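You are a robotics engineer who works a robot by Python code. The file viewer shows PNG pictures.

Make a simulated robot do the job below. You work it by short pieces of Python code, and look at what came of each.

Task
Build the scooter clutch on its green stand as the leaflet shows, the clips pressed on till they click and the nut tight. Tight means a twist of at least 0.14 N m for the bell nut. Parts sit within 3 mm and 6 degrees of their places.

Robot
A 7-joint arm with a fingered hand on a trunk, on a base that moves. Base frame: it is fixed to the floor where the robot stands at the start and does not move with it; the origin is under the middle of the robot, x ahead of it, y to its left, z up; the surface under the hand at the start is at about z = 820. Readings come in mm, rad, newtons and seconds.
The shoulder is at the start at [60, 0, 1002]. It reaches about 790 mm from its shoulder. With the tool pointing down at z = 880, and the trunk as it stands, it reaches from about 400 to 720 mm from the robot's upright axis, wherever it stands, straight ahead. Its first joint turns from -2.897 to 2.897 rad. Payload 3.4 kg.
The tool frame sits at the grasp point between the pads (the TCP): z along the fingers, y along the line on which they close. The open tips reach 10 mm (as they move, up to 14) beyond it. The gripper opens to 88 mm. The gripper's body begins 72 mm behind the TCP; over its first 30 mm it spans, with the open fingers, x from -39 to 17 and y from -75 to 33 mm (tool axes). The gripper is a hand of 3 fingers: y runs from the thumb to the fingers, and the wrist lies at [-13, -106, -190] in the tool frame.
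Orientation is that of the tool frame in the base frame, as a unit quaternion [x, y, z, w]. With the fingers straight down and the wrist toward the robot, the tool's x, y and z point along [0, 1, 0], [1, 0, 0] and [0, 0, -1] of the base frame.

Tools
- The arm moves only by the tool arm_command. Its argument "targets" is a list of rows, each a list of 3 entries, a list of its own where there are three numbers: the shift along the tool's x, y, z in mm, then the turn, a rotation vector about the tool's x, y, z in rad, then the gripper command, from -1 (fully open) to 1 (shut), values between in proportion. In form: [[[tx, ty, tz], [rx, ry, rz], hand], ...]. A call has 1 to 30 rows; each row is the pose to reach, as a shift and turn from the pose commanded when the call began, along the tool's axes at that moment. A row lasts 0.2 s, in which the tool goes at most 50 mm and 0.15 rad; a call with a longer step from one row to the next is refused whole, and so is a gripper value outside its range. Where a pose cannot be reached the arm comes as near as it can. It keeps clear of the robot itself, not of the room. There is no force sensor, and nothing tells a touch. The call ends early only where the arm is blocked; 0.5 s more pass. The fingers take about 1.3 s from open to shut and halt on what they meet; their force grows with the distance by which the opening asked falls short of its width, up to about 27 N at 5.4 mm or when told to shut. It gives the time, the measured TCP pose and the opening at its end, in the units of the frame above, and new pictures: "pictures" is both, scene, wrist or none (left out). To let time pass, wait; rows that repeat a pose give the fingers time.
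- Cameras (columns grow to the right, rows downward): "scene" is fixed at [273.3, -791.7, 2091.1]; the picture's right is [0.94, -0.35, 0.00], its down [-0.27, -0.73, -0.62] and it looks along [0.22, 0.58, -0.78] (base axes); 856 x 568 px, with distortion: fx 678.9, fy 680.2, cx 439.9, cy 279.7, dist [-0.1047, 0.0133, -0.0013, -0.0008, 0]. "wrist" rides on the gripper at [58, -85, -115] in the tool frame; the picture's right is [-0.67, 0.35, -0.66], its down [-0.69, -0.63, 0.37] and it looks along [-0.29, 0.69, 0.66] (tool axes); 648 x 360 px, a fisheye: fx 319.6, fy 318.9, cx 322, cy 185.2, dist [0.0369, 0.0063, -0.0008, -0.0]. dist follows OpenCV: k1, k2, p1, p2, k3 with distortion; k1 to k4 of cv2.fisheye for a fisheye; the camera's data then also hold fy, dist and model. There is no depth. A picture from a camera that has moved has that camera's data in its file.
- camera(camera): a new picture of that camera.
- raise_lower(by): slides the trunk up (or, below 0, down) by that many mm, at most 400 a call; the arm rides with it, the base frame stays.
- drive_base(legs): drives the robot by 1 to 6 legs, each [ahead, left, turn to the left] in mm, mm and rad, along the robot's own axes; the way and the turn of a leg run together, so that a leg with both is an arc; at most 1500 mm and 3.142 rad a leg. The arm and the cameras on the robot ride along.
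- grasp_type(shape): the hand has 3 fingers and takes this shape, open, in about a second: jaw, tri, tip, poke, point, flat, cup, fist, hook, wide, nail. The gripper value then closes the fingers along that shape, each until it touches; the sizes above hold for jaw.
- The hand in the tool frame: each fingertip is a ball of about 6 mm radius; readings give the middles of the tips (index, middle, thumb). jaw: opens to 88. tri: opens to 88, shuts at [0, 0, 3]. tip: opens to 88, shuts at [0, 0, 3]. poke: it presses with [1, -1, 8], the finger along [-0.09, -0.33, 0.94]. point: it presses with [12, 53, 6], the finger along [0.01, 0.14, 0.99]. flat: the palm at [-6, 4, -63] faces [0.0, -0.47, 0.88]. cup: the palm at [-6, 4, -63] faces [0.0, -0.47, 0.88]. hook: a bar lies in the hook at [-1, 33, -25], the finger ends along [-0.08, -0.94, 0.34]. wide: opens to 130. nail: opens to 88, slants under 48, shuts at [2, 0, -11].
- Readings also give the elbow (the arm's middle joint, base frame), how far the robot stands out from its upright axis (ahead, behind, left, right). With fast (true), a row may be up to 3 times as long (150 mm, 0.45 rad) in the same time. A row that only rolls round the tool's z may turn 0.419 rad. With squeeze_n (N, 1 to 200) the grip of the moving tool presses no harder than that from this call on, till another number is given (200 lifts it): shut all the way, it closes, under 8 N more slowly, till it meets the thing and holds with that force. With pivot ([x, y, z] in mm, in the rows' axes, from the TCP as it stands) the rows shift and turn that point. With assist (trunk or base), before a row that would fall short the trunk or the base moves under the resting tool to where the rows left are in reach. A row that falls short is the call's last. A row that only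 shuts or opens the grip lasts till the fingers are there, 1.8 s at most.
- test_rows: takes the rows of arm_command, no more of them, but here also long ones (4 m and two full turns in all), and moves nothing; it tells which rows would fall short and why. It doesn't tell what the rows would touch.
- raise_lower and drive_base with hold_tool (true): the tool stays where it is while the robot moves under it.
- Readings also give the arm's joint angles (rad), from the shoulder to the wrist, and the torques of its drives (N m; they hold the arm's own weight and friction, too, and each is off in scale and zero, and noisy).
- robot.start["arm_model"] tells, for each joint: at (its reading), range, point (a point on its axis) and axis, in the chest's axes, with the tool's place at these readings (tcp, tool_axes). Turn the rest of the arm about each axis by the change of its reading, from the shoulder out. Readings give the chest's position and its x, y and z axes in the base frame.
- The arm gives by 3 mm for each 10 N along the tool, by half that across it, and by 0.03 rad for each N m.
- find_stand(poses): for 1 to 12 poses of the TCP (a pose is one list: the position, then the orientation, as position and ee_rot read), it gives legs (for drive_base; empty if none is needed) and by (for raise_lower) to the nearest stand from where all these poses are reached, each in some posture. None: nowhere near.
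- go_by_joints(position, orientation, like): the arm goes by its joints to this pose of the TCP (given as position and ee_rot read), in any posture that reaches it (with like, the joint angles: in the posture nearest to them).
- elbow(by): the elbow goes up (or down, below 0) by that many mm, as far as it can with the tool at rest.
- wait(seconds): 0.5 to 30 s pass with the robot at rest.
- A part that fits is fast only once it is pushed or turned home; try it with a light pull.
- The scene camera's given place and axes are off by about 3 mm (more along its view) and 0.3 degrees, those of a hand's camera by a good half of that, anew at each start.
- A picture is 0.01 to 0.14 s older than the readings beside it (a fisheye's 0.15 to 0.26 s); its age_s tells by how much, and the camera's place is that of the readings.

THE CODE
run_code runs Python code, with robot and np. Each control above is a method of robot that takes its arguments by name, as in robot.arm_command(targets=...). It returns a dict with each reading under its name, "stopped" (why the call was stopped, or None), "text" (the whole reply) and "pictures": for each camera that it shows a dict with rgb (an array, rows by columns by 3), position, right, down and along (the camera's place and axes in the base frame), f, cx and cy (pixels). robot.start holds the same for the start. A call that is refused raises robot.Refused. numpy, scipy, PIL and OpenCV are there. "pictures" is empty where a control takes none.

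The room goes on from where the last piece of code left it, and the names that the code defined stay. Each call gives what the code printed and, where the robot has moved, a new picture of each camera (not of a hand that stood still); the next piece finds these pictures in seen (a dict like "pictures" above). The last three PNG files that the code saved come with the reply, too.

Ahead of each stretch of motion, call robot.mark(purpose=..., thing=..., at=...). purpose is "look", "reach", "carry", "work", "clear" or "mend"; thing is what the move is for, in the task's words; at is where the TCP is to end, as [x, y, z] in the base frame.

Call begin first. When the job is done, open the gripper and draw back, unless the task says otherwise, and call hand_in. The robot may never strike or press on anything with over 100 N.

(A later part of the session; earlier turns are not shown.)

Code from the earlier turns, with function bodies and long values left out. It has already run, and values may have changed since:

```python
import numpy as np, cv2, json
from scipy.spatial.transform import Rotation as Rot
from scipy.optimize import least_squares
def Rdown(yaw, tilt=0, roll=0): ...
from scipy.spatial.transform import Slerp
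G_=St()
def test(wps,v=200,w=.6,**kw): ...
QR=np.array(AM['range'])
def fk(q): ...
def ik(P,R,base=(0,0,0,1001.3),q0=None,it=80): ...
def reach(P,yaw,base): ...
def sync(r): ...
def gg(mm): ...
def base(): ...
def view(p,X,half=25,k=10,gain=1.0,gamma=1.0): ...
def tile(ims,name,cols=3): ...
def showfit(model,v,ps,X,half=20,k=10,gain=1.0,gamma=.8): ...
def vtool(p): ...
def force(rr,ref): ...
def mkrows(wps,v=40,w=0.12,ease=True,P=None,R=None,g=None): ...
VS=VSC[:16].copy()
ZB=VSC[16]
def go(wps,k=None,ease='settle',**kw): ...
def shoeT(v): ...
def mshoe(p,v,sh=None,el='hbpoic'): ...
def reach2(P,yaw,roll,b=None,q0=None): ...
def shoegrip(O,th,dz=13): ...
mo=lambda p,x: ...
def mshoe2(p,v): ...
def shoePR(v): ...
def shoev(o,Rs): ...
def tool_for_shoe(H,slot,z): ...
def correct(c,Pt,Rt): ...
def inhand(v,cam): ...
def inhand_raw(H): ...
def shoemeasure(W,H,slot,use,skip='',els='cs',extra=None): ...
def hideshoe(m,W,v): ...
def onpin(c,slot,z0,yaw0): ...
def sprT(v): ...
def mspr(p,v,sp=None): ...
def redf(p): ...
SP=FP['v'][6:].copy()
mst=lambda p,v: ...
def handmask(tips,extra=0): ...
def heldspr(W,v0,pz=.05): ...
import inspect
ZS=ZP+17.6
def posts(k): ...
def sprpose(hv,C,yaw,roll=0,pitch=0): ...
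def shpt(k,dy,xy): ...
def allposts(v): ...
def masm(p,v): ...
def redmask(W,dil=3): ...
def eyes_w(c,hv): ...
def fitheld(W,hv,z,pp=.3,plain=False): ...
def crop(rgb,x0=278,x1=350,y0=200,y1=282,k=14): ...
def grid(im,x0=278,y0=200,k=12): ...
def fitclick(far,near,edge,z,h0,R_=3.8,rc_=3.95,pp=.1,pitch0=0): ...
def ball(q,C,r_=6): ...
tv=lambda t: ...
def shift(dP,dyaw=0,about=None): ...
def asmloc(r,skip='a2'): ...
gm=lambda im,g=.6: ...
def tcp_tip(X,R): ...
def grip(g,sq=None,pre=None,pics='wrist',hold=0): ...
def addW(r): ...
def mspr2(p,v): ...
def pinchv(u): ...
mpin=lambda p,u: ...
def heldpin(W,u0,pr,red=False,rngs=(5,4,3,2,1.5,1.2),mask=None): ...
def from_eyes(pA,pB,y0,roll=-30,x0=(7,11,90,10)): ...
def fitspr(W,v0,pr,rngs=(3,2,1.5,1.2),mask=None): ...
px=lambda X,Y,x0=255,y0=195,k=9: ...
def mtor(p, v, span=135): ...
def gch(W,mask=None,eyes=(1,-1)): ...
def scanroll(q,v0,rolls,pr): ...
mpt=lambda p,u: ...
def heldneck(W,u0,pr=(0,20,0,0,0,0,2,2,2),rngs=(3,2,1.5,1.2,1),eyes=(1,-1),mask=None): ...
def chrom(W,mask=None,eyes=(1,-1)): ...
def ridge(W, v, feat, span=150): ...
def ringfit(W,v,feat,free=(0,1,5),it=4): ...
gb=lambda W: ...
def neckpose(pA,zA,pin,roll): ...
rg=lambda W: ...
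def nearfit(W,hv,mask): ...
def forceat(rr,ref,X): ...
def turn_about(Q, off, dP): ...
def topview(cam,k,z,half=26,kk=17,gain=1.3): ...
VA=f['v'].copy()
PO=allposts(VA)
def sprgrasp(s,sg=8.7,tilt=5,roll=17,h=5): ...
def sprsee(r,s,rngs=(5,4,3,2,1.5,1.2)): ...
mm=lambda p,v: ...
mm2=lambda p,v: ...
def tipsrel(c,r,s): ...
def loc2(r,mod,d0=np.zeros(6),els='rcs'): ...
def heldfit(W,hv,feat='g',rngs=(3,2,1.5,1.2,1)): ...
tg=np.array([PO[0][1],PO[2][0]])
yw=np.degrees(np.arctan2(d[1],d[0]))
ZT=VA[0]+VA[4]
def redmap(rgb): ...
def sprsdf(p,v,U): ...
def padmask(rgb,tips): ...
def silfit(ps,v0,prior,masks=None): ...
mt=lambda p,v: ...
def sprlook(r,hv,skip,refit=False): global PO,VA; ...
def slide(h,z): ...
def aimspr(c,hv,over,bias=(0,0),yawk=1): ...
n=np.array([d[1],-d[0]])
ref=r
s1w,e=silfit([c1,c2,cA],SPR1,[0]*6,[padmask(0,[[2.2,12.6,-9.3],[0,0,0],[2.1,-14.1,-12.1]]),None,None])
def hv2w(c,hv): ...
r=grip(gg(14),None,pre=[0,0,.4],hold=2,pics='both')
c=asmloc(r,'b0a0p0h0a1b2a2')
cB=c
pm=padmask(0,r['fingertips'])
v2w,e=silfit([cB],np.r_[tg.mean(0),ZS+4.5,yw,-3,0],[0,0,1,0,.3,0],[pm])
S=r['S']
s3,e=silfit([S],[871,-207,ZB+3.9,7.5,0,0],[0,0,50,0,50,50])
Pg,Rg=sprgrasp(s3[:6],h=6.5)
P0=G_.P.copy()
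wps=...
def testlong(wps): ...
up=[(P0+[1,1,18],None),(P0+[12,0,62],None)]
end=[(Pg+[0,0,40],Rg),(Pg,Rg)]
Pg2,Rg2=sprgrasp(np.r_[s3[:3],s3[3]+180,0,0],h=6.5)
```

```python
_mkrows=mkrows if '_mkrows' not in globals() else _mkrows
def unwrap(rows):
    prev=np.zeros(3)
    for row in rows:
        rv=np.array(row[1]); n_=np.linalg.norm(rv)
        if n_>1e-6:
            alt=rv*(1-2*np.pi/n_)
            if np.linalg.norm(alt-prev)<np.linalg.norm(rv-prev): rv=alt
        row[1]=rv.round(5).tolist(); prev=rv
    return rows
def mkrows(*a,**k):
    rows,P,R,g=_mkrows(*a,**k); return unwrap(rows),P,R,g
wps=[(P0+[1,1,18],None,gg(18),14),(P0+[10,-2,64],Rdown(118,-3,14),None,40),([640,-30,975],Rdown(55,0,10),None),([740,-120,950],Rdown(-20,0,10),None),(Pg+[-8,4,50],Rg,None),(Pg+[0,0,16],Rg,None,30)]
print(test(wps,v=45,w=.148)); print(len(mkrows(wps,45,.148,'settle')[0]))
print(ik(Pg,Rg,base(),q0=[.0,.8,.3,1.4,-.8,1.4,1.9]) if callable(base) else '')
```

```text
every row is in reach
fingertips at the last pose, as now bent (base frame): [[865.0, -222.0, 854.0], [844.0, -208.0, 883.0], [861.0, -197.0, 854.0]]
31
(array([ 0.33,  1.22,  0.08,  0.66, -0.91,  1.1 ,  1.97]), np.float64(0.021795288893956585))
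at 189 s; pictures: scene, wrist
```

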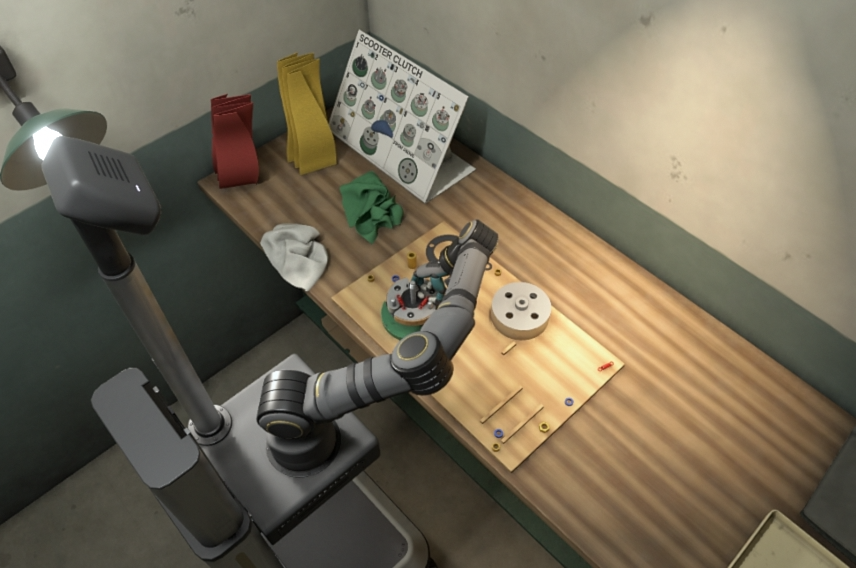

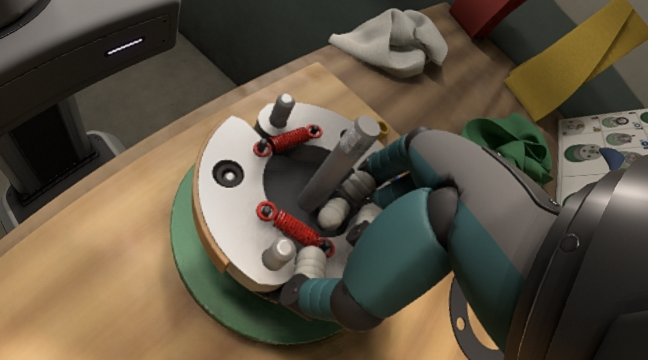

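```python
bk=-G_.R[:,0]*[1,1,0]
wps=[(P0+[0,0,10]+bk*.5,None,None,8),(P0+[0,0,30]+bk*5,None,None,18),([585,35,960],Rdown(98,0,5),gg(18),30)]
robot.mark(purpose='clear',thing='spring',at=[585,35,960])
r=go(wps,w=.148,pics='wrist'); W=r['W']; c=asmloc(r,'a1b2a2b0'); cC=c
v2w,e=silfit([cB,cC],v2w,[0]*6,[pm,None]); E=sprT(v2w[:6])[0]([[-SP[0],0,0],[SP[0],0,0]]); print(v2w,e,E[:,2]-VA[0],E[:,:2]-tg)
tile(showfit(lambda p,v:masm(p,VA)+mt(p,v2w)+mt(p,s1w),0,[c],(*VS[:2],ZS+10),65,10,1.1,.8),'a.png')
```

```text
t 191.2 aim [585.  35. 960.] est-aim [-0.04 -1.86 -2.36] rerr [-0.22 -0.19 -0.19] gap 17.6 None
   tips [[1.5, 13.5, -10.1], [-7.6, -2.9, -40.6], [2.4, -15.4, -12.5]] q [-1.97, -1.037, -1.552, 1.637, -0.48, 1.199, -0.925] tau [-0.54, 9.73, 7.53, -2.63, 0.34, -0.13, -0.04]
loc [-0.76  0.35  1.19 -0.03 -0.06 -0.01] [0.3] [584.35  33.41 958.82]
[ 548.16   45.17  904.34 -144.11   -0.18   -0.93    1.34    4.49] 0.1896202656867568 [4.84 4.94] [[-0.1  -0.06]
 [-0.92  1.6 ]]
at 191 s; pictures: scene, wrist, a.png
```

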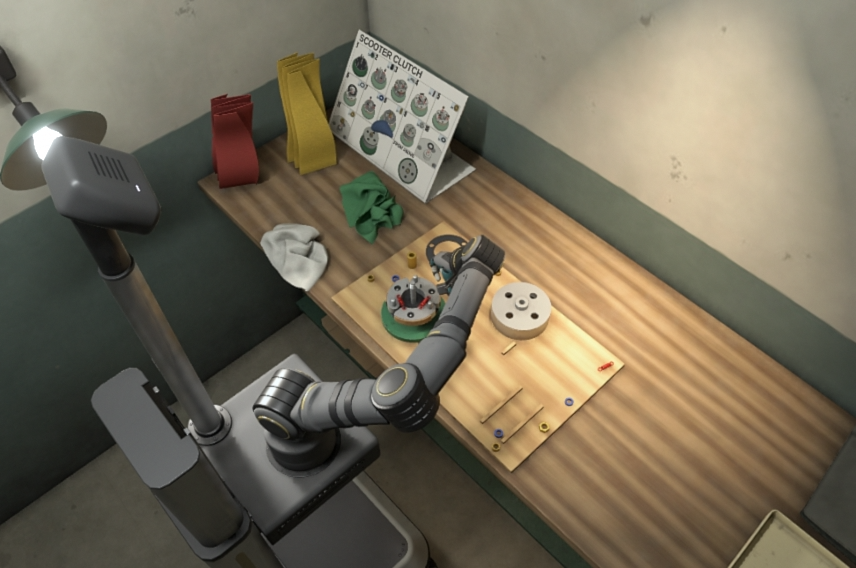

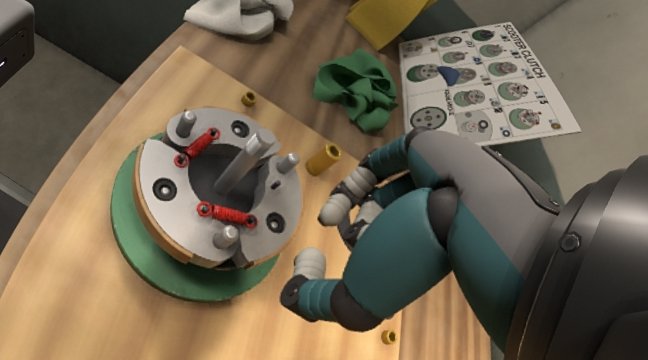

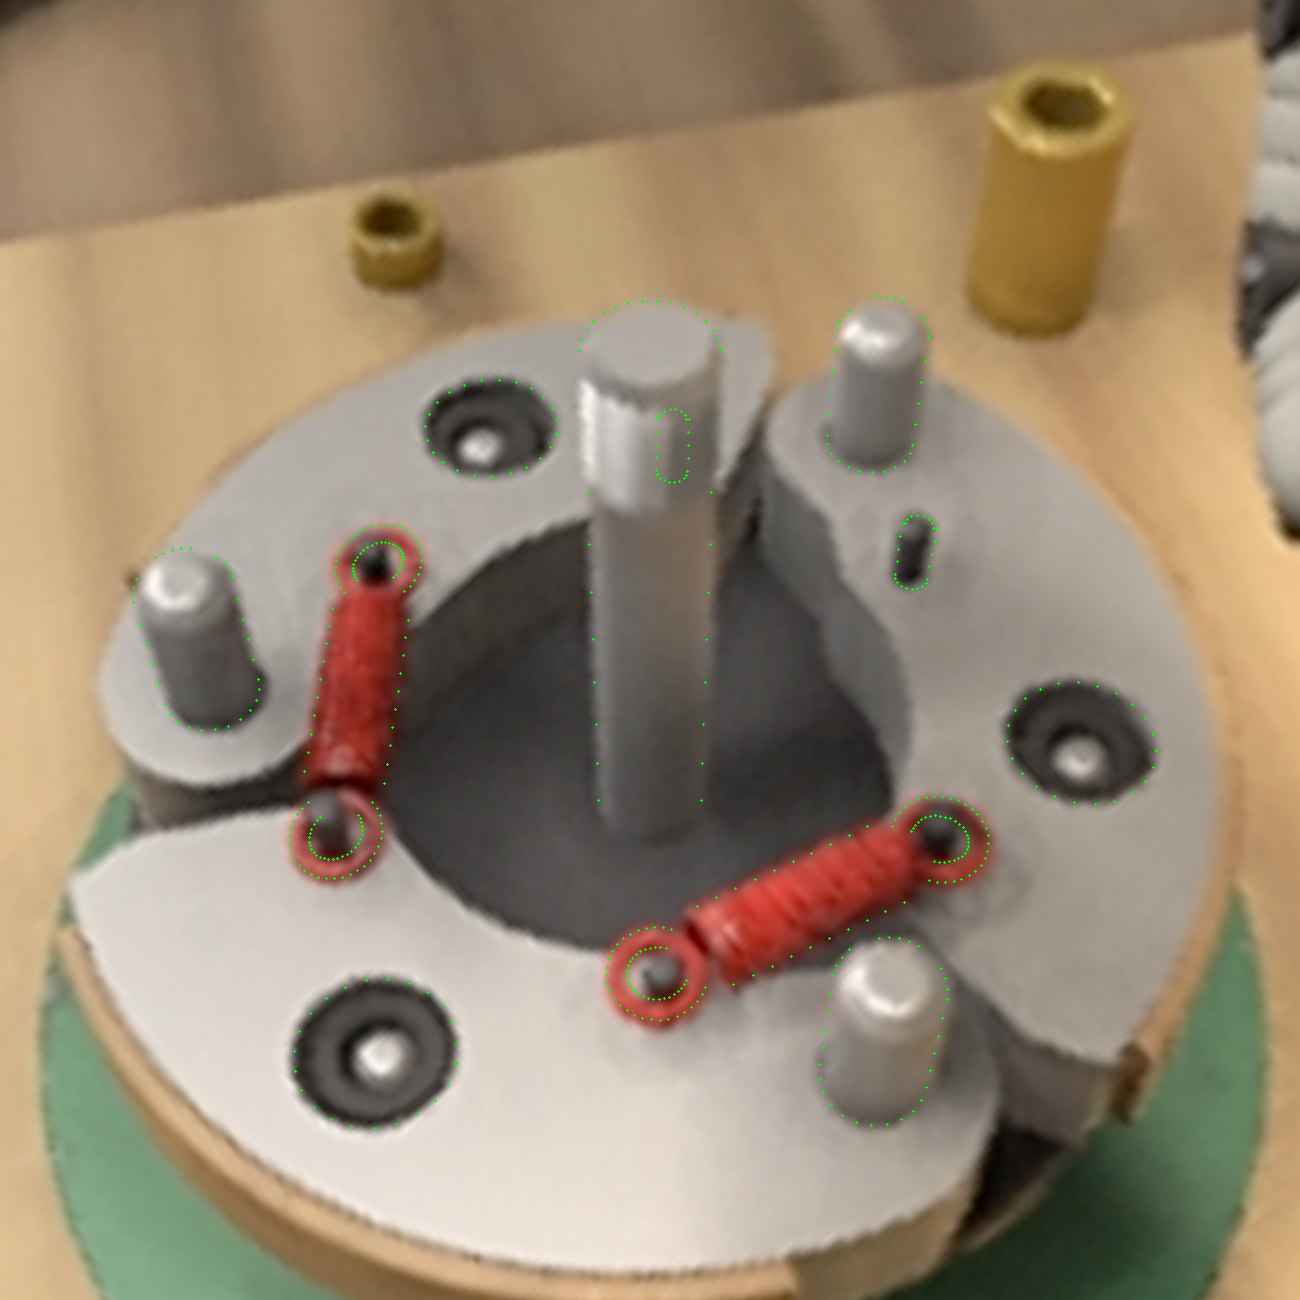

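```python
SPR1=s1w.copy(); SPR2=v2w.copy()
wps=[([660,-40,965],Rdown(45,0,10),None),([750,-130,940],Rdown(-25,2,12),None),(Pg+[-8,4,50],Rg,None),(Pg+[0,0,14],Rg,None,25)]
print(test(wps,v=45,w=.148))
robot.mark(purpose='reach',thing='spring',at=Pg.tolist())
r=go(wps,v=45,w=.148,pics='both'); W=r['W']
sb,e=silfit([W],s3[:6],[0,0,50,0,50,50],[padmask(0,r['fingertips'])]); print(sb,e); tipsrel(W,r,sb)
tile(showfit(mt,sb,[W],sb[:3],26,16,1.0,.8),'a.png')
```

```text
every row is in reach
fingertips at the last pose, as now bent (base frame): [[866.0, -223.0, 853.0], [846.0, -206.0, 878.0], [861.0, -194.0, 853.0]]
t 197.0 aim [ 864.55 -211.36  842.33] est-aim [ 1.87  1.72 -0.42] rerr [ 0.04 -0.02  0.15] gap 17.7 None
   tips [[1.5, 13.5, -10.1], [-7.6, -2.9, -40.6], [2.4, -15.4, -12.5]] q [-2.564, -1.332, -2.248, 0.644, -1.674, 1.328, 2.007] tau [-0.29, 18.21, 3.12, -3.05, -0.45, -0.08, 0.01]
[ 872.52 -206.56  837.18    7.58   -0.      0.      1.27    4.27] 0.1194267364084154
tips [array([ -7.82, -14.9 ,  15.89]), array([-8.05, 14.12, 16.09])]
at 197 s; pictures: scene, wrist, a.png
```

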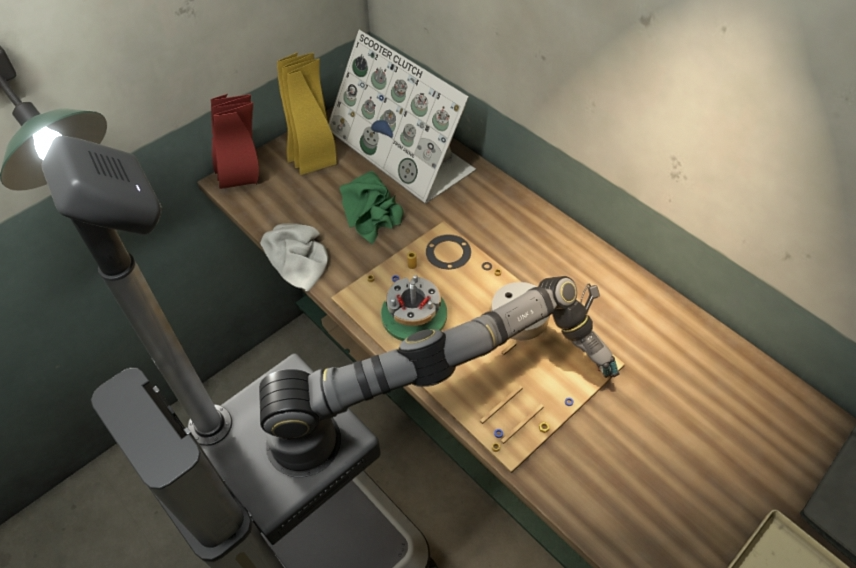

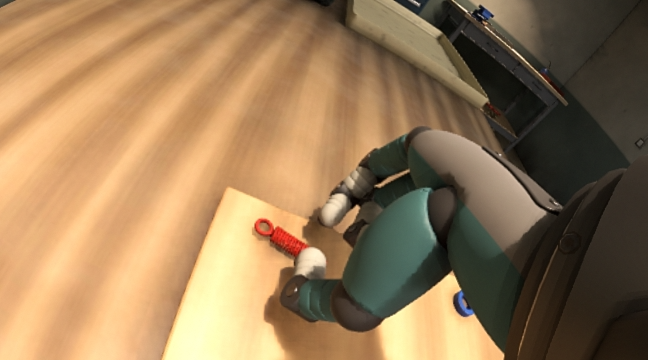

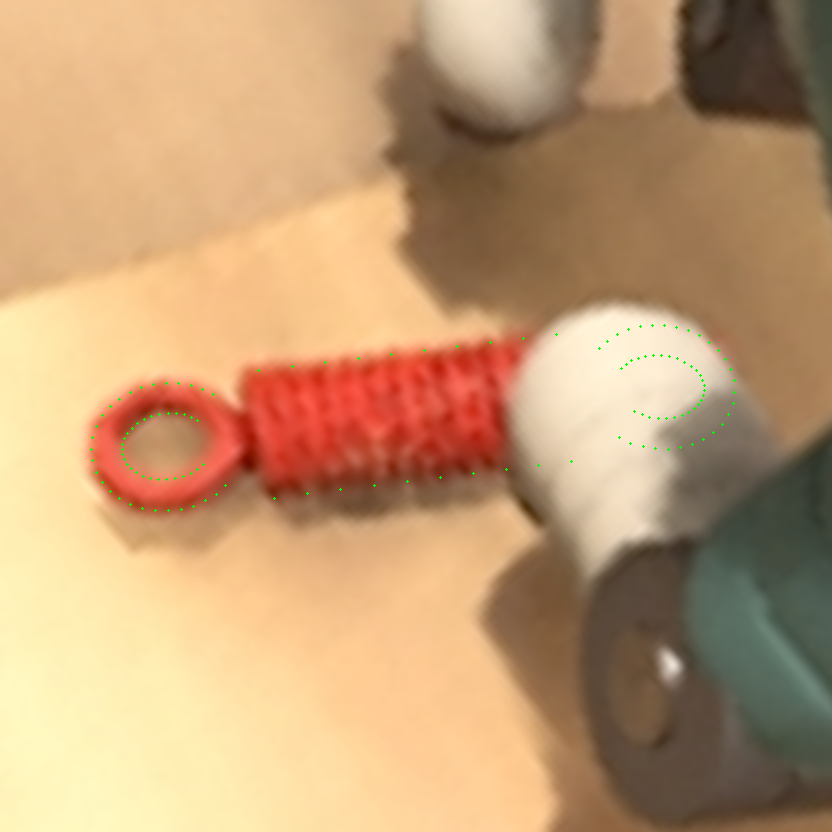

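```python
TIP=np.array([2.2,-2.4,-11.5]); Wh=W; rh=r
Pg,Rg=sprgrasp(sb[:6],sg=9.0,h=6.3); P1,R1=correct(W,Pg,Rg); ref=r
r=go([(P1+[0,0,6],R1,None,6),(P1,R1,None,3.5)],pics='wrist'); W=r['W']; print(force(r,ref))
pm=padmask(0,r['fingertips']); sb2,e=silfit([W],sb[:6],[0,0,50,0,50,50],[pm]); print(sb2,e); tipsrel(W,r,sb2)
sb3,e=silfit([W],sb[:6],[0,0,0,0,50,50],[pm]); print(sb3,e); tipsrel(W,r,sb3)
tile(showfit(mt,sb2,[W],sb[:3],26,16,1.0,.8),'a.png')
```

```text
t 198.5 aim [ 864.74 -211.43  828.31] est-aim [-0.54  1.47  0.33] rerr [ 0.2  -0.03  0.23] gap 17.7 None
   tips [[1.5, 13.5, -10.1], [-7.6, -2.9, -40.6], [2.4, -15.4, -12.5]] q [-2.566, -1.353, -2.255, 0.648, -1.681, 1.319, 2.033] tau [-0.49, 16.64, 3.15, -3.28, -0.36, -0.1, -0.08]
[-0.23  0.11  1.39]
[ 871.8  -206.68  837.18    7.51   -0.      0.      1.31    4.28] 0.15829987877814347
tips [array([ -9.42, -14.91,   2.61]), array([-9.42, 14.1 ,  2.82])]
[ 871.8  -207.36  836.35    7.49   -0.      0.      1.35    4.31] 0.1574202017128326
tips [array([ -9.33, -14.23,   3.44]), array([-9.34, 14.78,  3.66])]
at 199 s; pictures: scene, wrist, a.png
```

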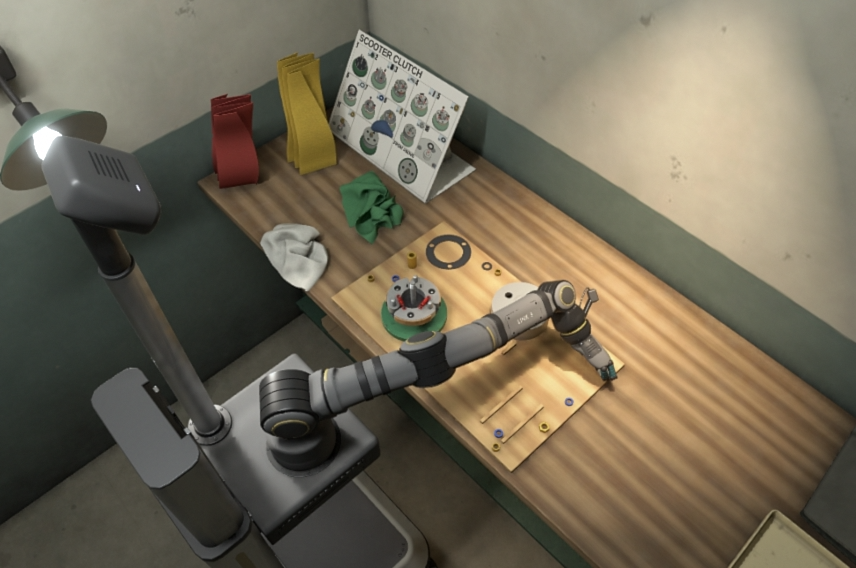

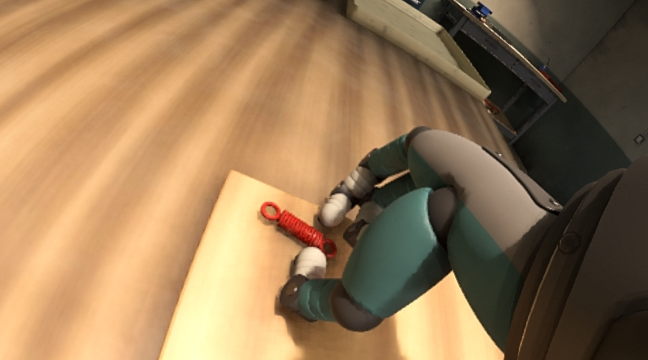

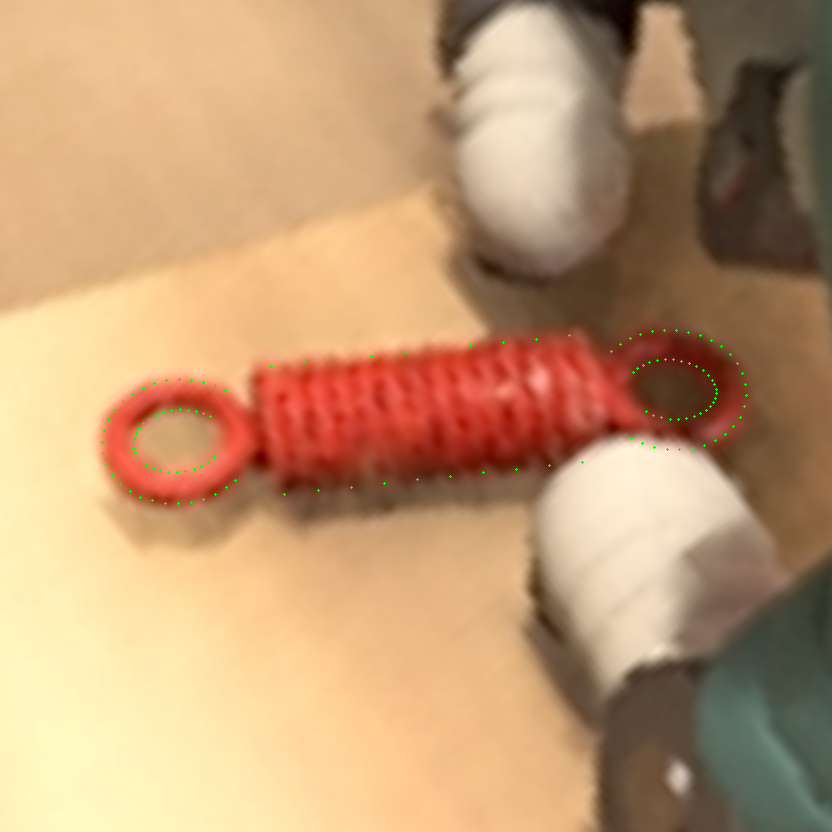

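```python
r=grip(1,2.5,pre=G_.R[:,1]*[1.1,1.1,0]+[0,0,-.7],hold=1); a=r['W']['rgb']
v0,e=silfit([vtool(r['W'])],[-2.6,11,7.2,90,17.2,5],[0,0,50,0,50,0],[padmask(0,r['fingertips'])]); print(v0,e)
robot.mark(purpose='carry',thing='spring',at=(G_.P+[0,0,16]).tolist())
r=go([(G_.P+[-2,1,16],None,1)],v=8,pics='wrist'); W=r['W']
v,e=silfit([vtool(W)],v0[:6],[0,0,50,0,50,0],[padmask(0,r['fingertips'])]); print(v,e)
tile([gm(crop(a,255,360,195,275,9)),gm(crop(W['rgb'],255,360,195,275,9))],'a.png')
```

```text
t 200.0 gap 5.8 tips [[3.0, 7.5, -10.2], [-7.6, -3.1, -43.0], [3.4, -10.8, -11.7]] None
[-3.17 11.2   7.2  93.07 17.2   6.1   1.25  4.23] 0.14031347951355558
t 201.2 aim [ 862.68 -210.93  843.74] est-aim [-0.17  0.87  0.2 ] rerr [ 0.12 -0.02  0.14] gap 4.8 None
   tips [[3.8, 6.1, -10.9], [-7.6, -3.1, -43.0], [2.4, -12.8, -11.3]] q [-2.548, -1.314, -2.243, 0.682, -1.674, 1.339, 2.03] tau [-0.67, 17.08, 3.39, -3.49, -0.42, -0.01, -0.06]
[-5.32 11.9   7.2  96.88 17.2  -6.26  0.26  4.1 ] 0.27139572355636427
at 201 s; pictures: scene, wrist, a.png
```

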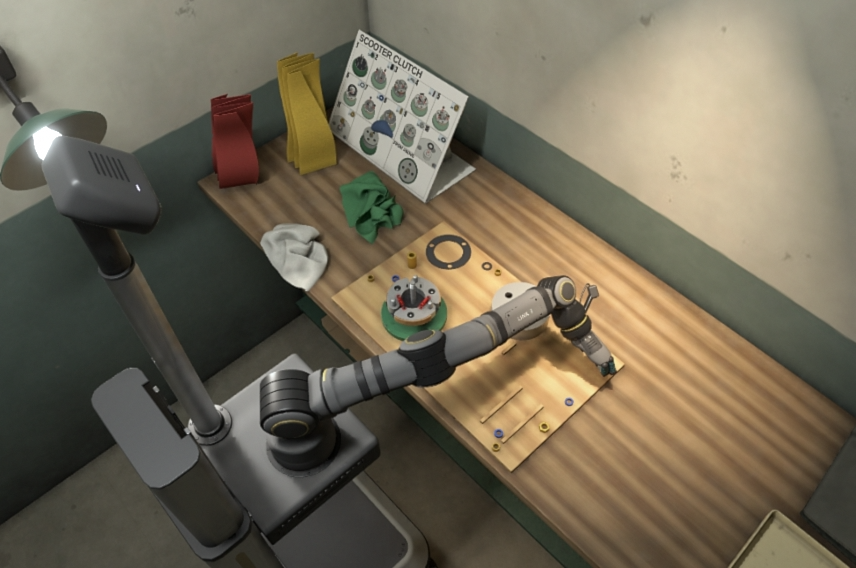

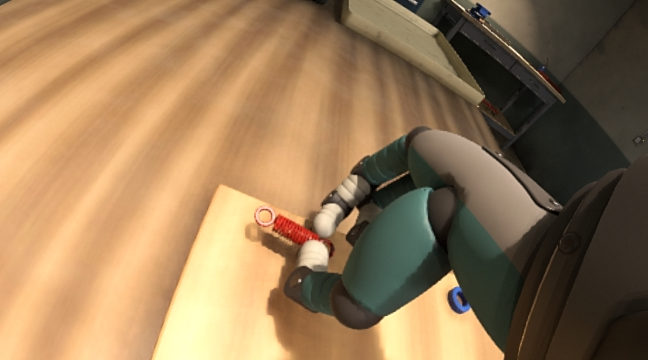

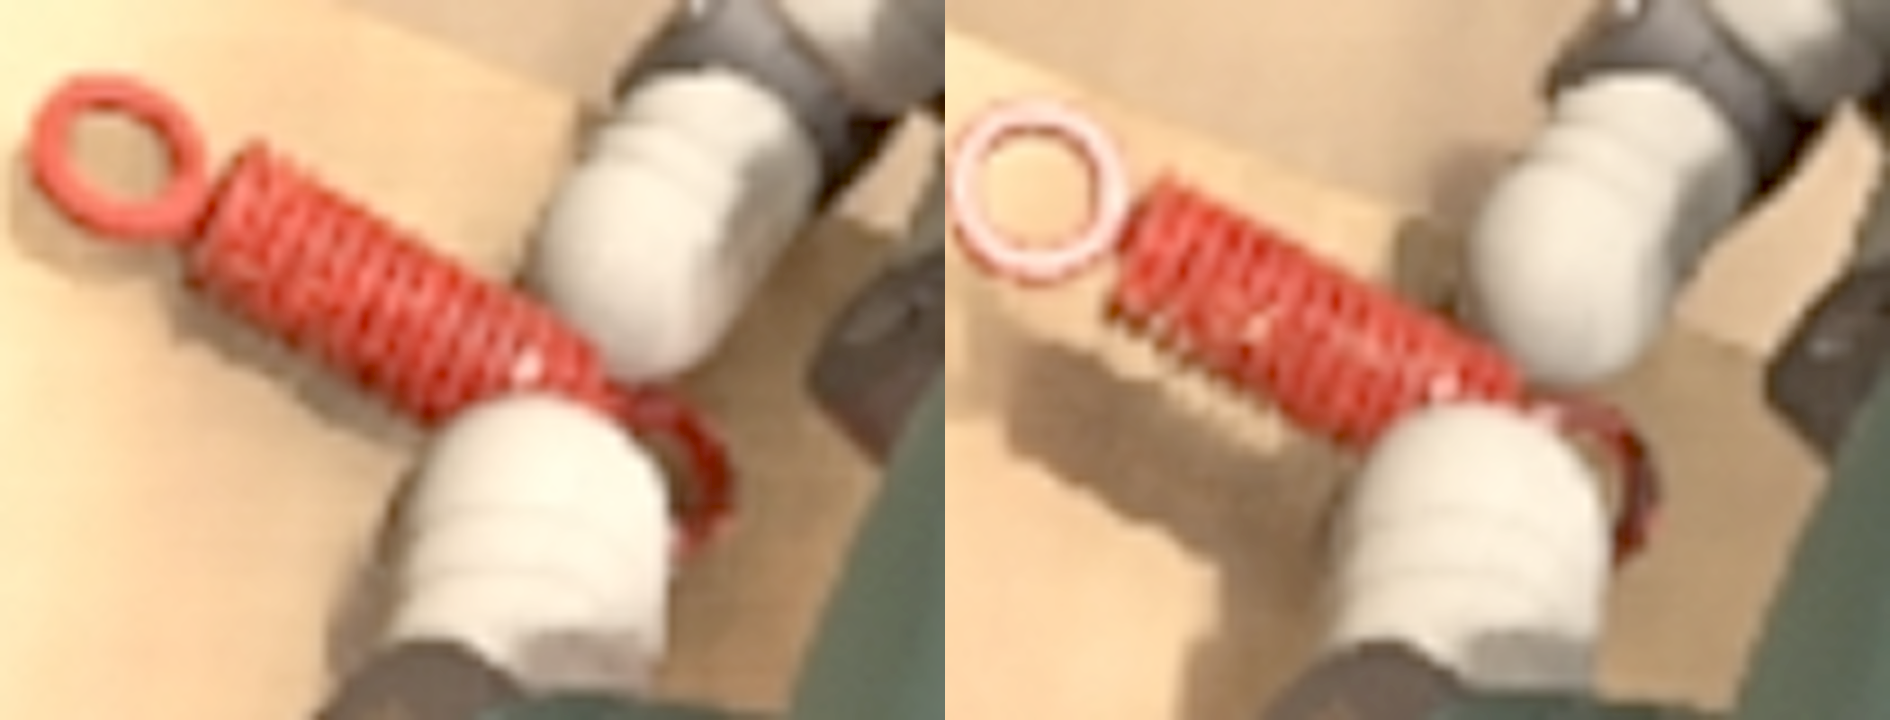

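```python
hv=np.array([-4.3,11.3,6.0,93,19,-13.])
tg=np.array([PO[1][1],PO[0][0]]); C=tg.mean(0); d=tg[1]-tg[0]; yw=np.degrees(np.arctan2(d[1],d[0])); print(tg,yw,np.linalg.norm(d)); d/=np.linalg.norm(d); n=np.array([d[1],-d[0]])
Pt,Rt=sprpose(hv,[*C,ZT+6],yw,-11,1.5); print(Pt,Rt); back=-Rt[:,0]*np.array([1,1,0])
sl=Slerp([0,1],Rot.from_matrix([G_.R,Rt]))
wps=[([835,-180,905],sl(.1).as_matrix(),1,35),([720,-20,960],sl(.5).as_matrix(),1,45),([570,108,968],sl(.95).as_matrix(),1,45),(np.r_[(Pt+back*6)[:2],958],Rt,1,30),(Pt+back*3+[0,0,22],Rt,1,25),(Pt+back*1.5,Rt,1,14)]
print(test(wps,w=.14))
robot.mark(purpose='carry',thing='spring',at=Pt.tolist())
r=go(wps,w=.14,squeeze_n=2,pics='both'); ref=r
W,c,v,E=sprlook(r,hv,'b1a1p1h1a2b0b2'); cD=c
tile(showfit(masm,VA,[c],(*VS[:2],ZS+10),70,9,1.2,.7),'a.png')
```

```text
[[528.34 102.54]
 [556.24  90.72]] -22.953111708271233 30.3007645092313
[532.53  97.11 904.65] [[ 0.85 -0.44  0.29]
 [-0.43 -0.9  -0.09]
 [ 0.3  -0.05 -0.95]]
would fall short: row 10, 11, 12, 13, 14, 15, 16 (row 10: joint 1, 6 at its end (1 is at the shoulder); short by 42.0 mm and 0.052 rad; another posture of the arm reaches the last pose; with assist the robot looks for a place from which the rows are in reach)
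fingertips at the last pose, as now bent (base frame): [[529.0, 92.0, 915.0], [514.0, 108.0, 943.0], [535.0, 109.0, 917.0]]
t 204.2 aim [531.25  97.75 904.65] est-aim [128.16 -62.61  55.78] rerr [-2.48  0.45 10.56] gap 4.0 None
   tips [[2.9, 6.7, -9.3], [-7.1, -3.7, -44.6], [3.5, -10.7, -12.2]] q [-2.859, -0.932, -2.091, 1.112, -1.236, 2.012, 2.876] tau [0.02, 14.34, 4.49, -3.02, -0.31, 0.13, -0.06]
loc [ 0.65  0.5  -0.01 -0.02  0.01 -0.08] [0.37] [659.93  35.66 960.46]
[-4.12 12.05  6.   93.34 19.   -6.83] 0.23145269794418655 
post-eye [-126.74   62.23 -129.25   57.07]  along [-140.98 -141.27] inward [-7.88 -2.14] over [62.25 61.62] [0. 0. 0.]
at 204 s; pictures: scene, wrist, b.png, a.png
```

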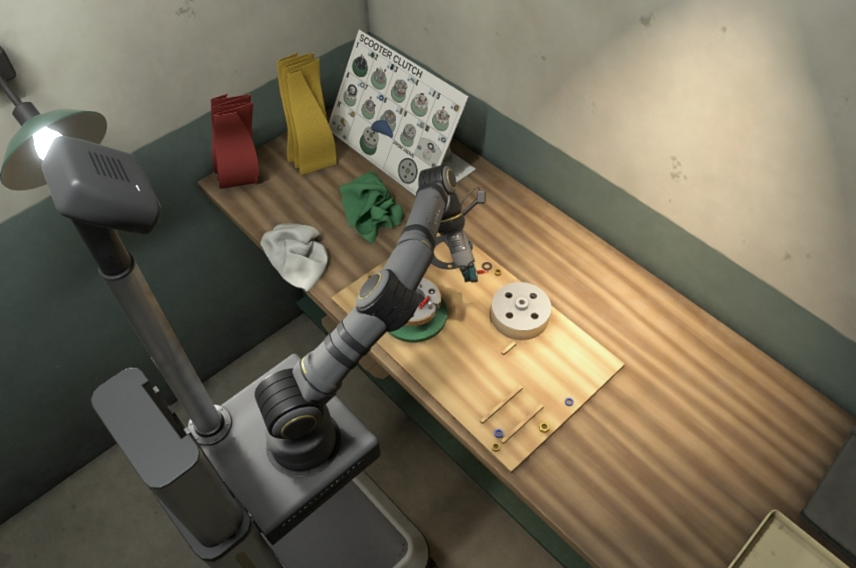

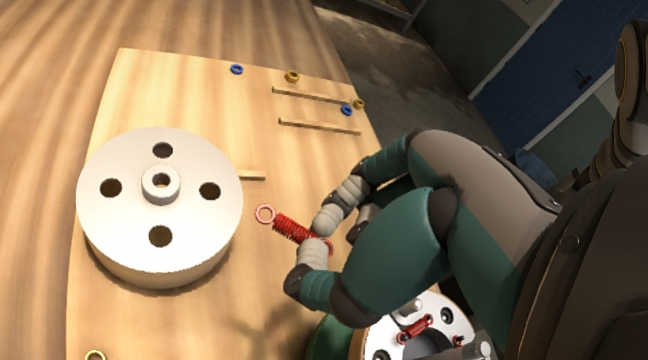

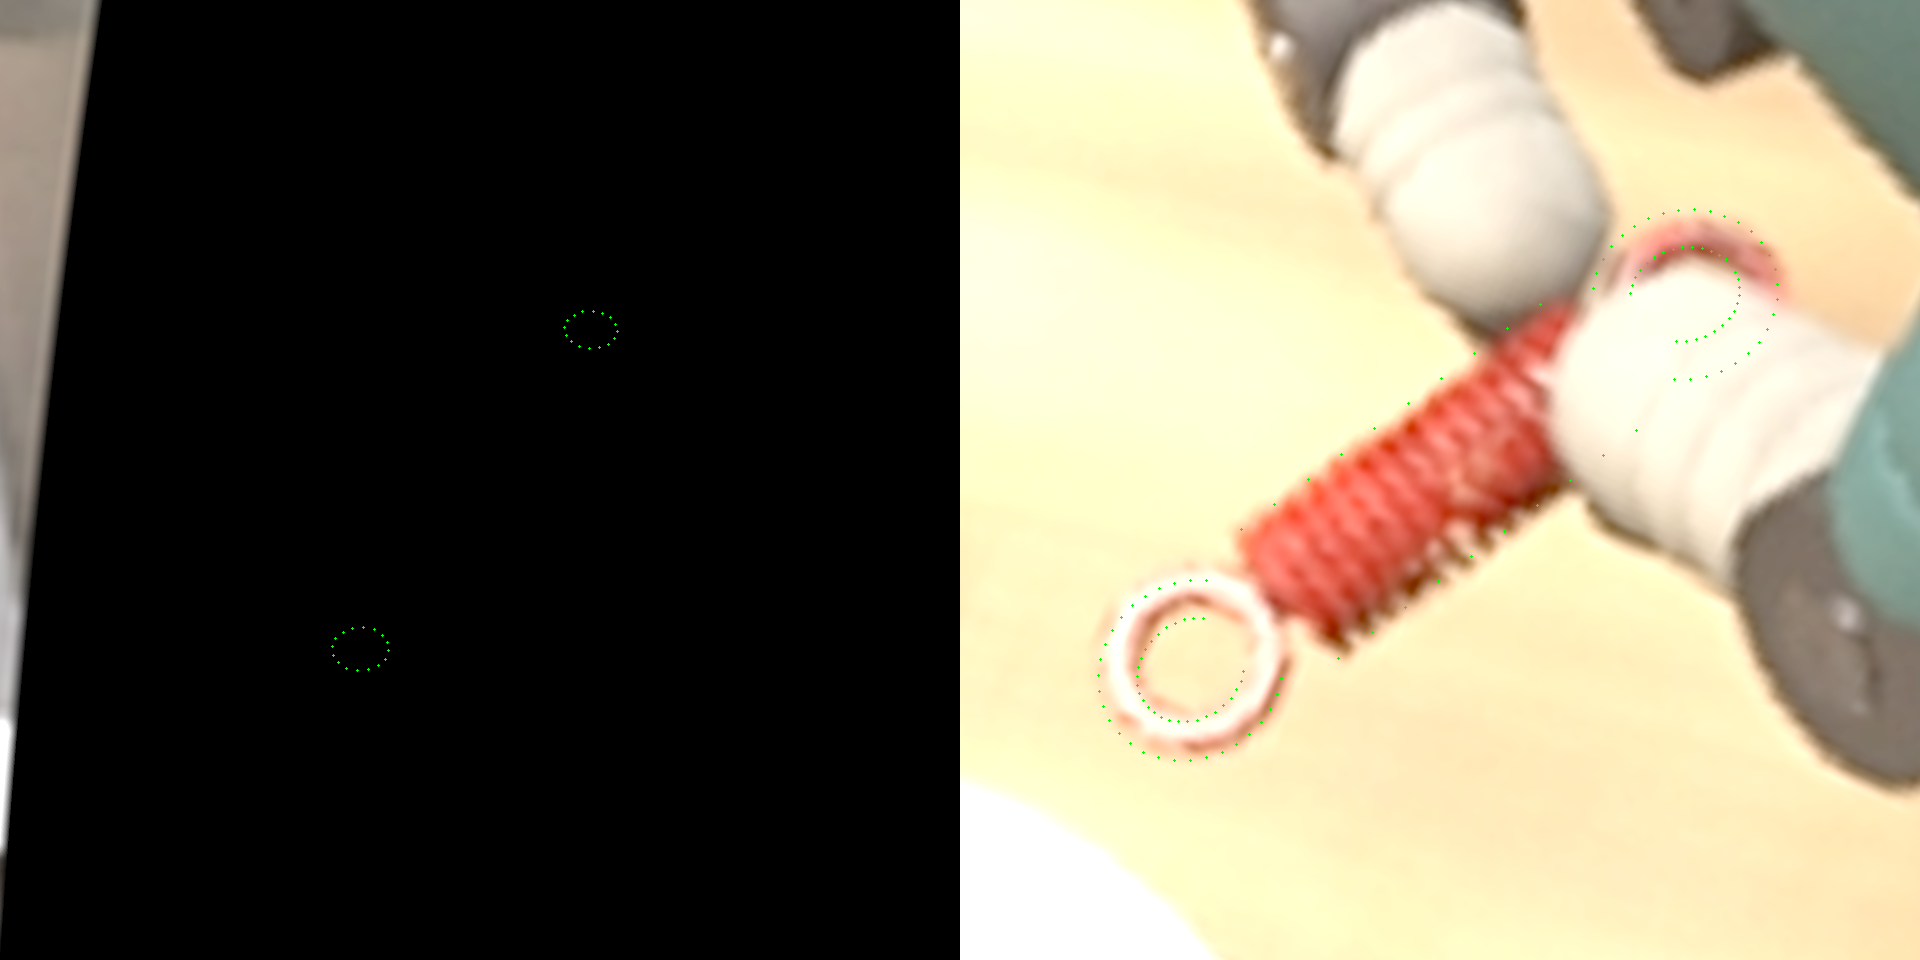

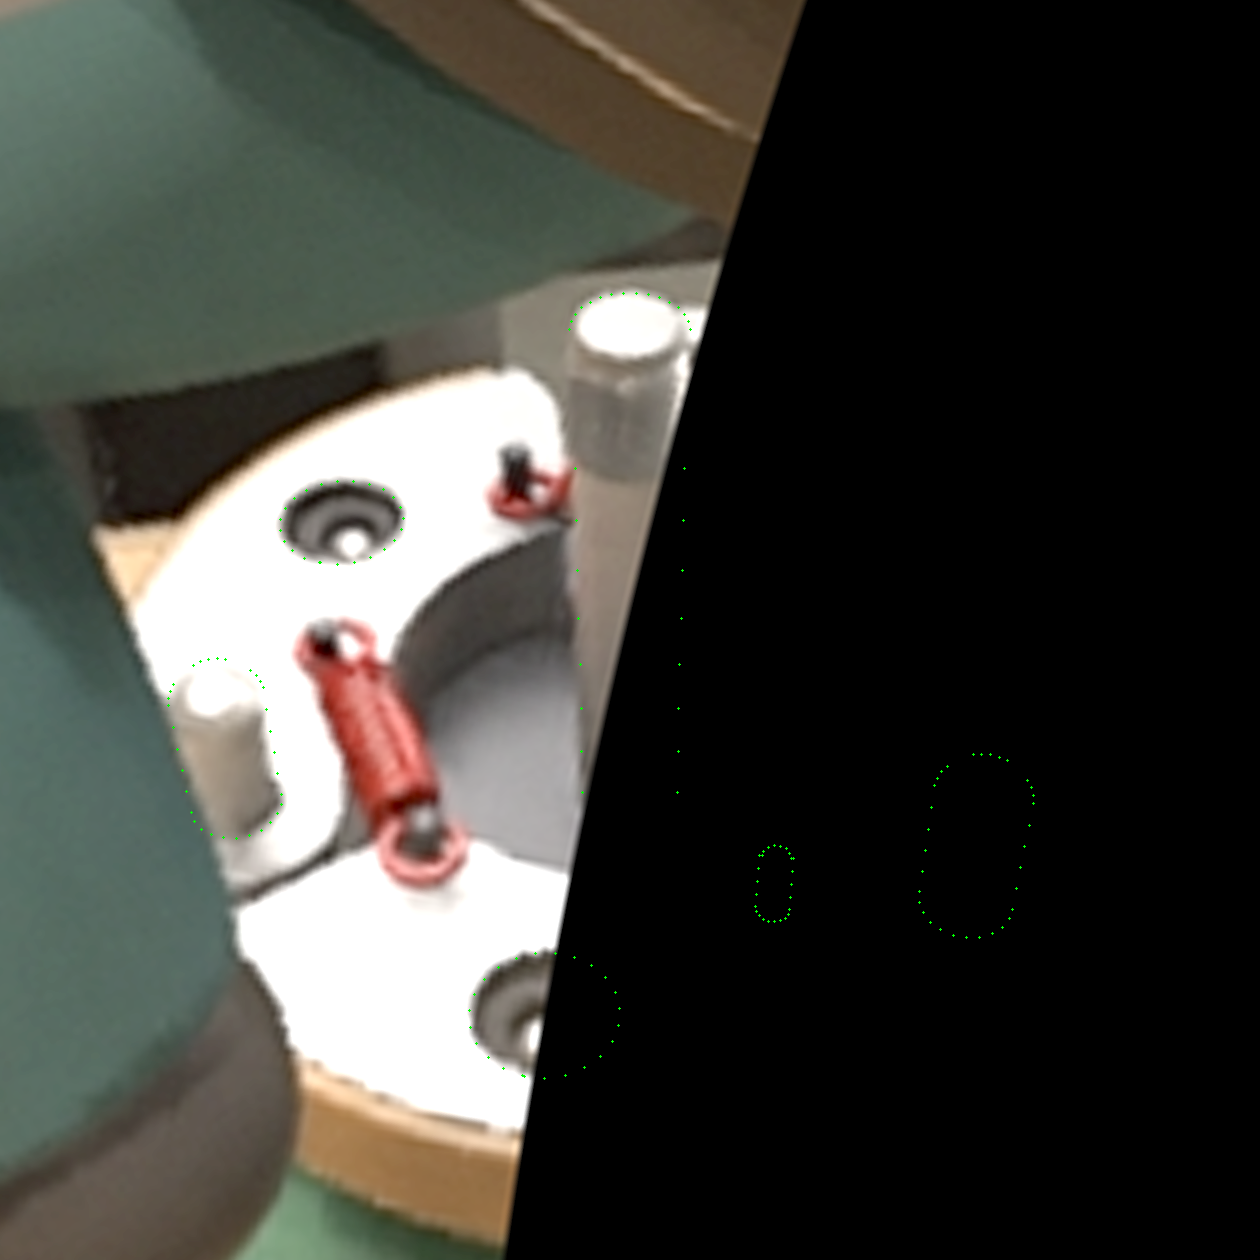

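```python
print(r['text']); print(QR); print(robot.test_rows(targets=[[[0,0,0],[0,0,0],1]])['text']); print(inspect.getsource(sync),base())
def ikq1(P,R,q1,q0,bs=None):
    bs=base() if bs is None else bs
    Rb=Rot.from_euler('z',bs[2]).as_matrix(); p=Rb.T@(np.array(P)-[bs[0],bs[1],bs[3]]); r_=Rb.T@R
    def ff(x):
        X,Rx,_,_=fk(np.r_[q1,x]); return np.r_[(p-X)/300,cv2.Rodrigues(r_@Rx.T)[0].ravel()]
    o=least_squares(ff,q0[1:]); return np.r_[q1,o.x],np.linalg.norm(o.fun)*300
q=np.array([0.28,.7,.6,1.3,-.7,2.0,2.7])
for q1 in (.9,.6,.3,0,-.3,-.6,-.9): print(ikq1(Pt,Rt,q1,q))
```

```text
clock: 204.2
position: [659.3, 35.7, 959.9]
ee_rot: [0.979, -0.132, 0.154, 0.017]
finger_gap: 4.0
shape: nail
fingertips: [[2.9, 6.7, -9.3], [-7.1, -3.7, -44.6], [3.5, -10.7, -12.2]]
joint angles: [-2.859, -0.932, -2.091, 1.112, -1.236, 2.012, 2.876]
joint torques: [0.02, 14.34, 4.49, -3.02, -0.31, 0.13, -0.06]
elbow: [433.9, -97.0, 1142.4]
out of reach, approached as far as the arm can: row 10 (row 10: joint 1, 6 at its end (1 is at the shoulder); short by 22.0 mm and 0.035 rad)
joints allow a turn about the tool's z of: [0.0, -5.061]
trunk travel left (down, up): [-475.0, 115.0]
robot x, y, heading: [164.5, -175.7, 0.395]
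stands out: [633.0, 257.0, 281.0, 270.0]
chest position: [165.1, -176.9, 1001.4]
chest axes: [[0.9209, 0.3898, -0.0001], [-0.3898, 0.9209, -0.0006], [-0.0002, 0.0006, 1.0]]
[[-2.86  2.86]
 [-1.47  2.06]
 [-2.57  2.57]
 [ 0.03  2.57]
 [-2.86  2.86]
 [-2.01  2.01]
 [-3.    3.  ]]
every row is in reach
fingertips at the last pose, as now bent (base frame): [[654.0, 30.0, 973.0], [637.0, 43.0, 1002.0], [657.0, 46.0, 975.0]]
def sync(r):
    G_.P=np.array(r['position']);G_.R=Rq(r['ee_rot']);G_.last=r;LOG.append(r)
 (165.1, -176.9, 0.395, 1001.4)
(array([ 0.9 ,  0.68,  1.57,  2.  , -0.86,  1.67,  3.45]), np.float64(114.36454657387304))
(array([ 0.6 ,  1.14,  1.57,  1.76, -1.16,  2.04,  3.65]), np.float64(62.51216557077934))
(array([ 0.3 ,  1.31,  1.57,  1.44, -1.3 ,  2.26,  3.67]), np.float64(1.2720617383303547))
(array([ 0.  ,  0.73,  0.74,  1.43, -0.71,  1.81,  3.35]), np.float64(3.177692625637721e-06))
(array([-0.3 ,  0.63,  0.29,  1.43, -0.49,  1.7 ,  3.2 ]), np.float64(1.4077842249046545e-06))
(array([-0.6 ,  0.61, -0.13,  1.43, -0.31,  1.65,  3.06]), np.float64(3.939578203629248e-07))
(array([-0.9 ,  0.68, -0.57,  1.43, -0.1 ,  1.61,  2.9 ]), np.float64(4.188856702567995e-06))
at 204 s; pictures: scene, wrist
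```

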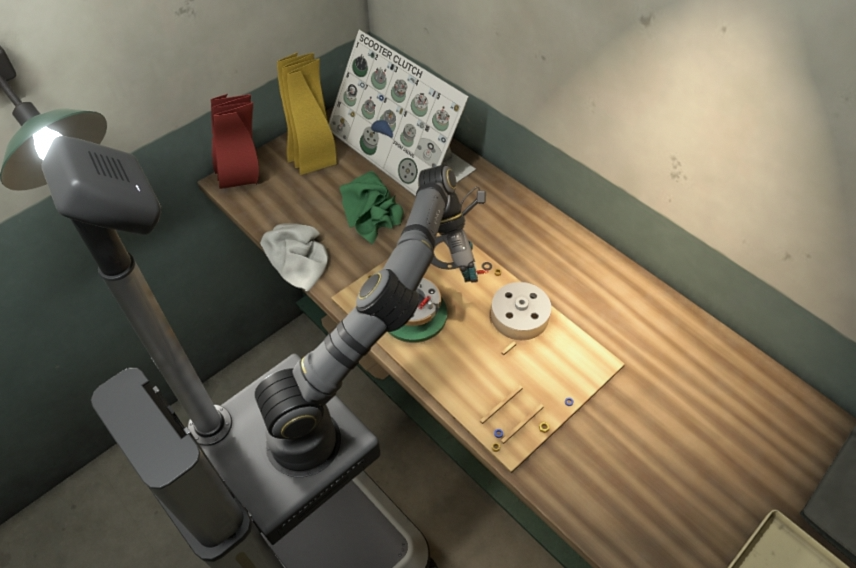

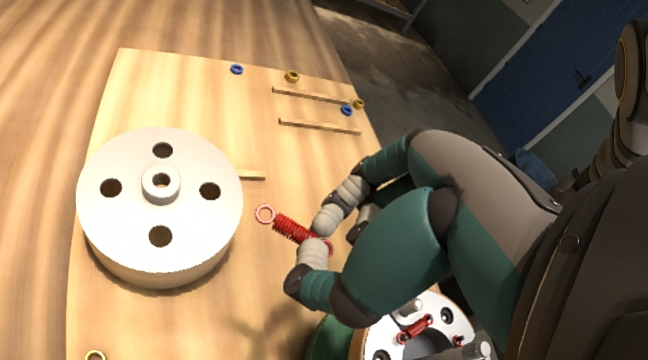

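```python
sync(r); G_.g=1
b0=base()
def bmove(a,l,t): 
    return (b0[0]+a*np.cos(b0[2])-l*np.sin(b0[2]),b0[1]+a*np.sin(b0[2])+l*np.cos(b0[2]),b0[2]+t,b0[3])
for a,l,t in [(0,100,0),(0,150,0),(0,200,0),(-30,250,0),(0,100,.2),(0,150,.2),(0,200,.2),(-30,150,.3),(-30,100,.4),(-30,200,.3)]:
    out=[]
    for q1 in (.33,.5):
        qq,e=ikq1(Pt,Rt,q1,np.array([0.28,.8,.6,1.2,-.7,1.8,2.7]),bmove(a,l,t)); out.append((qq.round(2).tolist(),round(e,1)))
    print((a,l,t),out)
def testlong(wps):
    rows=[];P,R=G_.P,G_.R
    for w_ in wps:
        p=np.array(w_[0],float); R=R if w_[1] is None else w_[1]
        rows.append([(G_.R.T@(p-G_.P)).round(3).tolist(),Rot.from_matrix(G_.R.T@R).as_rotvec().round(5).tolist(),G_.g])
    return robot.test_rows(targets=unwrap(rows))['text'].split('\n')[0]
for mid in ([([560,0,975],Rdown(-40,0,10)),([470,0,975],Rdown(10,0,10)),([450,100,975],Rdown(0,0,10)),([500,110,975],Rdown(-60,0,10))],
            [([560,-60,975],Rdown(-40,0,10)),([480,-60,975],Rdown(0,0,0)),([430,130,975],Rdown(20,0,0)),([500,130,975],Rdown(-50,0,10))]):
    print(testlong(mid+[(Pt+[0,0,60],Rt),(Pt,Rt)]))
```

```text
(0, 100, 0) [([0.33, 0.61, 0.82, 1.65, -0.79, 1.69, 3.21], np.float64(0.0)), ([0.5, 0.76, 1.1, 1.65, -0.94, 1.81, 3.32], np.float64(0.0))]
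(0, 150, 0) [([0.33, 0.5, 0.64, 1.72, -0.74, 1.57, 3.06], np.float64(0.0)), ([0.5, 0.58, 0.87, 1.72, -0.85, 1.64, 3.13], np.float64(0.0))]
(0, 200, 0) [([0.33, 0.44, 0.48, 1.75, -0.73, 1.47, 2.93], np.float64(0.0)), ([0.5, 0.49, 0.69, 1.75, -0.81, 1.53, 2.99], np.float64(0.0))]
(-30, 250, 0) [([0.33, 0.53, 0.36, 1.59, -0.76, 1.45, 2.79], np.float64(0.0)), ([0.5, 0.57, 0.59, 1.59, -0.87, 1.51, 2.85], np.float64(0.0))]
(0, 100, 0.2) [([0.33, 0.5, 0.51, 1.67, -0.66, 1.59, 3.09], np.float64(0.0)), ([0.5, 0.57, 0.73, 1.67, -0.76, 1.65, 3.16], np.float64(0.0))]
(0, 150, 0.2) [([0.33, 0.44, 0.35, 1.72, -0.65, 1.49, 2.96], np.float64(0.0)), ([0.5, 0.48, 0.56, 1.72, -0.73, 1.54, 3.02], np.float64(0.0))]
(0, 200, 0.2) [([0.33, 0.41, 0.2, 1.75, -0.65, 1.41, 2.84], np.float64(0.0)), ([0.5, 0.43, 0.41, 1.75, -0.72, 1.45, 2.89], np.float64(0.0))]
(-30, 150, 0.3) [([0.33, 0.53, 0.21, 1.56, -0.63, 1.51, 2.89], np.float64(0.0)), ([0.5, 0.56, 0.44, 1.56, -0.73, 1.56, 2.95], np.float64(0.0))]
(-30, 100, 0.4) [([0.33, 0.57, 0.21, 1.5, -0.59, 1.57, 2.95], np.float64(0.0)), ([0.5, 0.6, 0.45, 1.5, -0.69, 1.62, 3.02], np.float64(0.0))]
(-30, 200, 0.3) [([0.33, 0.51, 0.07, 1.58, -0.61, 1.43, 2.77], np.float64(0.0)), ([0.5, 0.53, 0.29, 1.58, -0.71, 1.47, 2.83], np.float64(0.0))]
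every row is in reach
every row is in reach
at 204 s; pictures: scene, wrist
```

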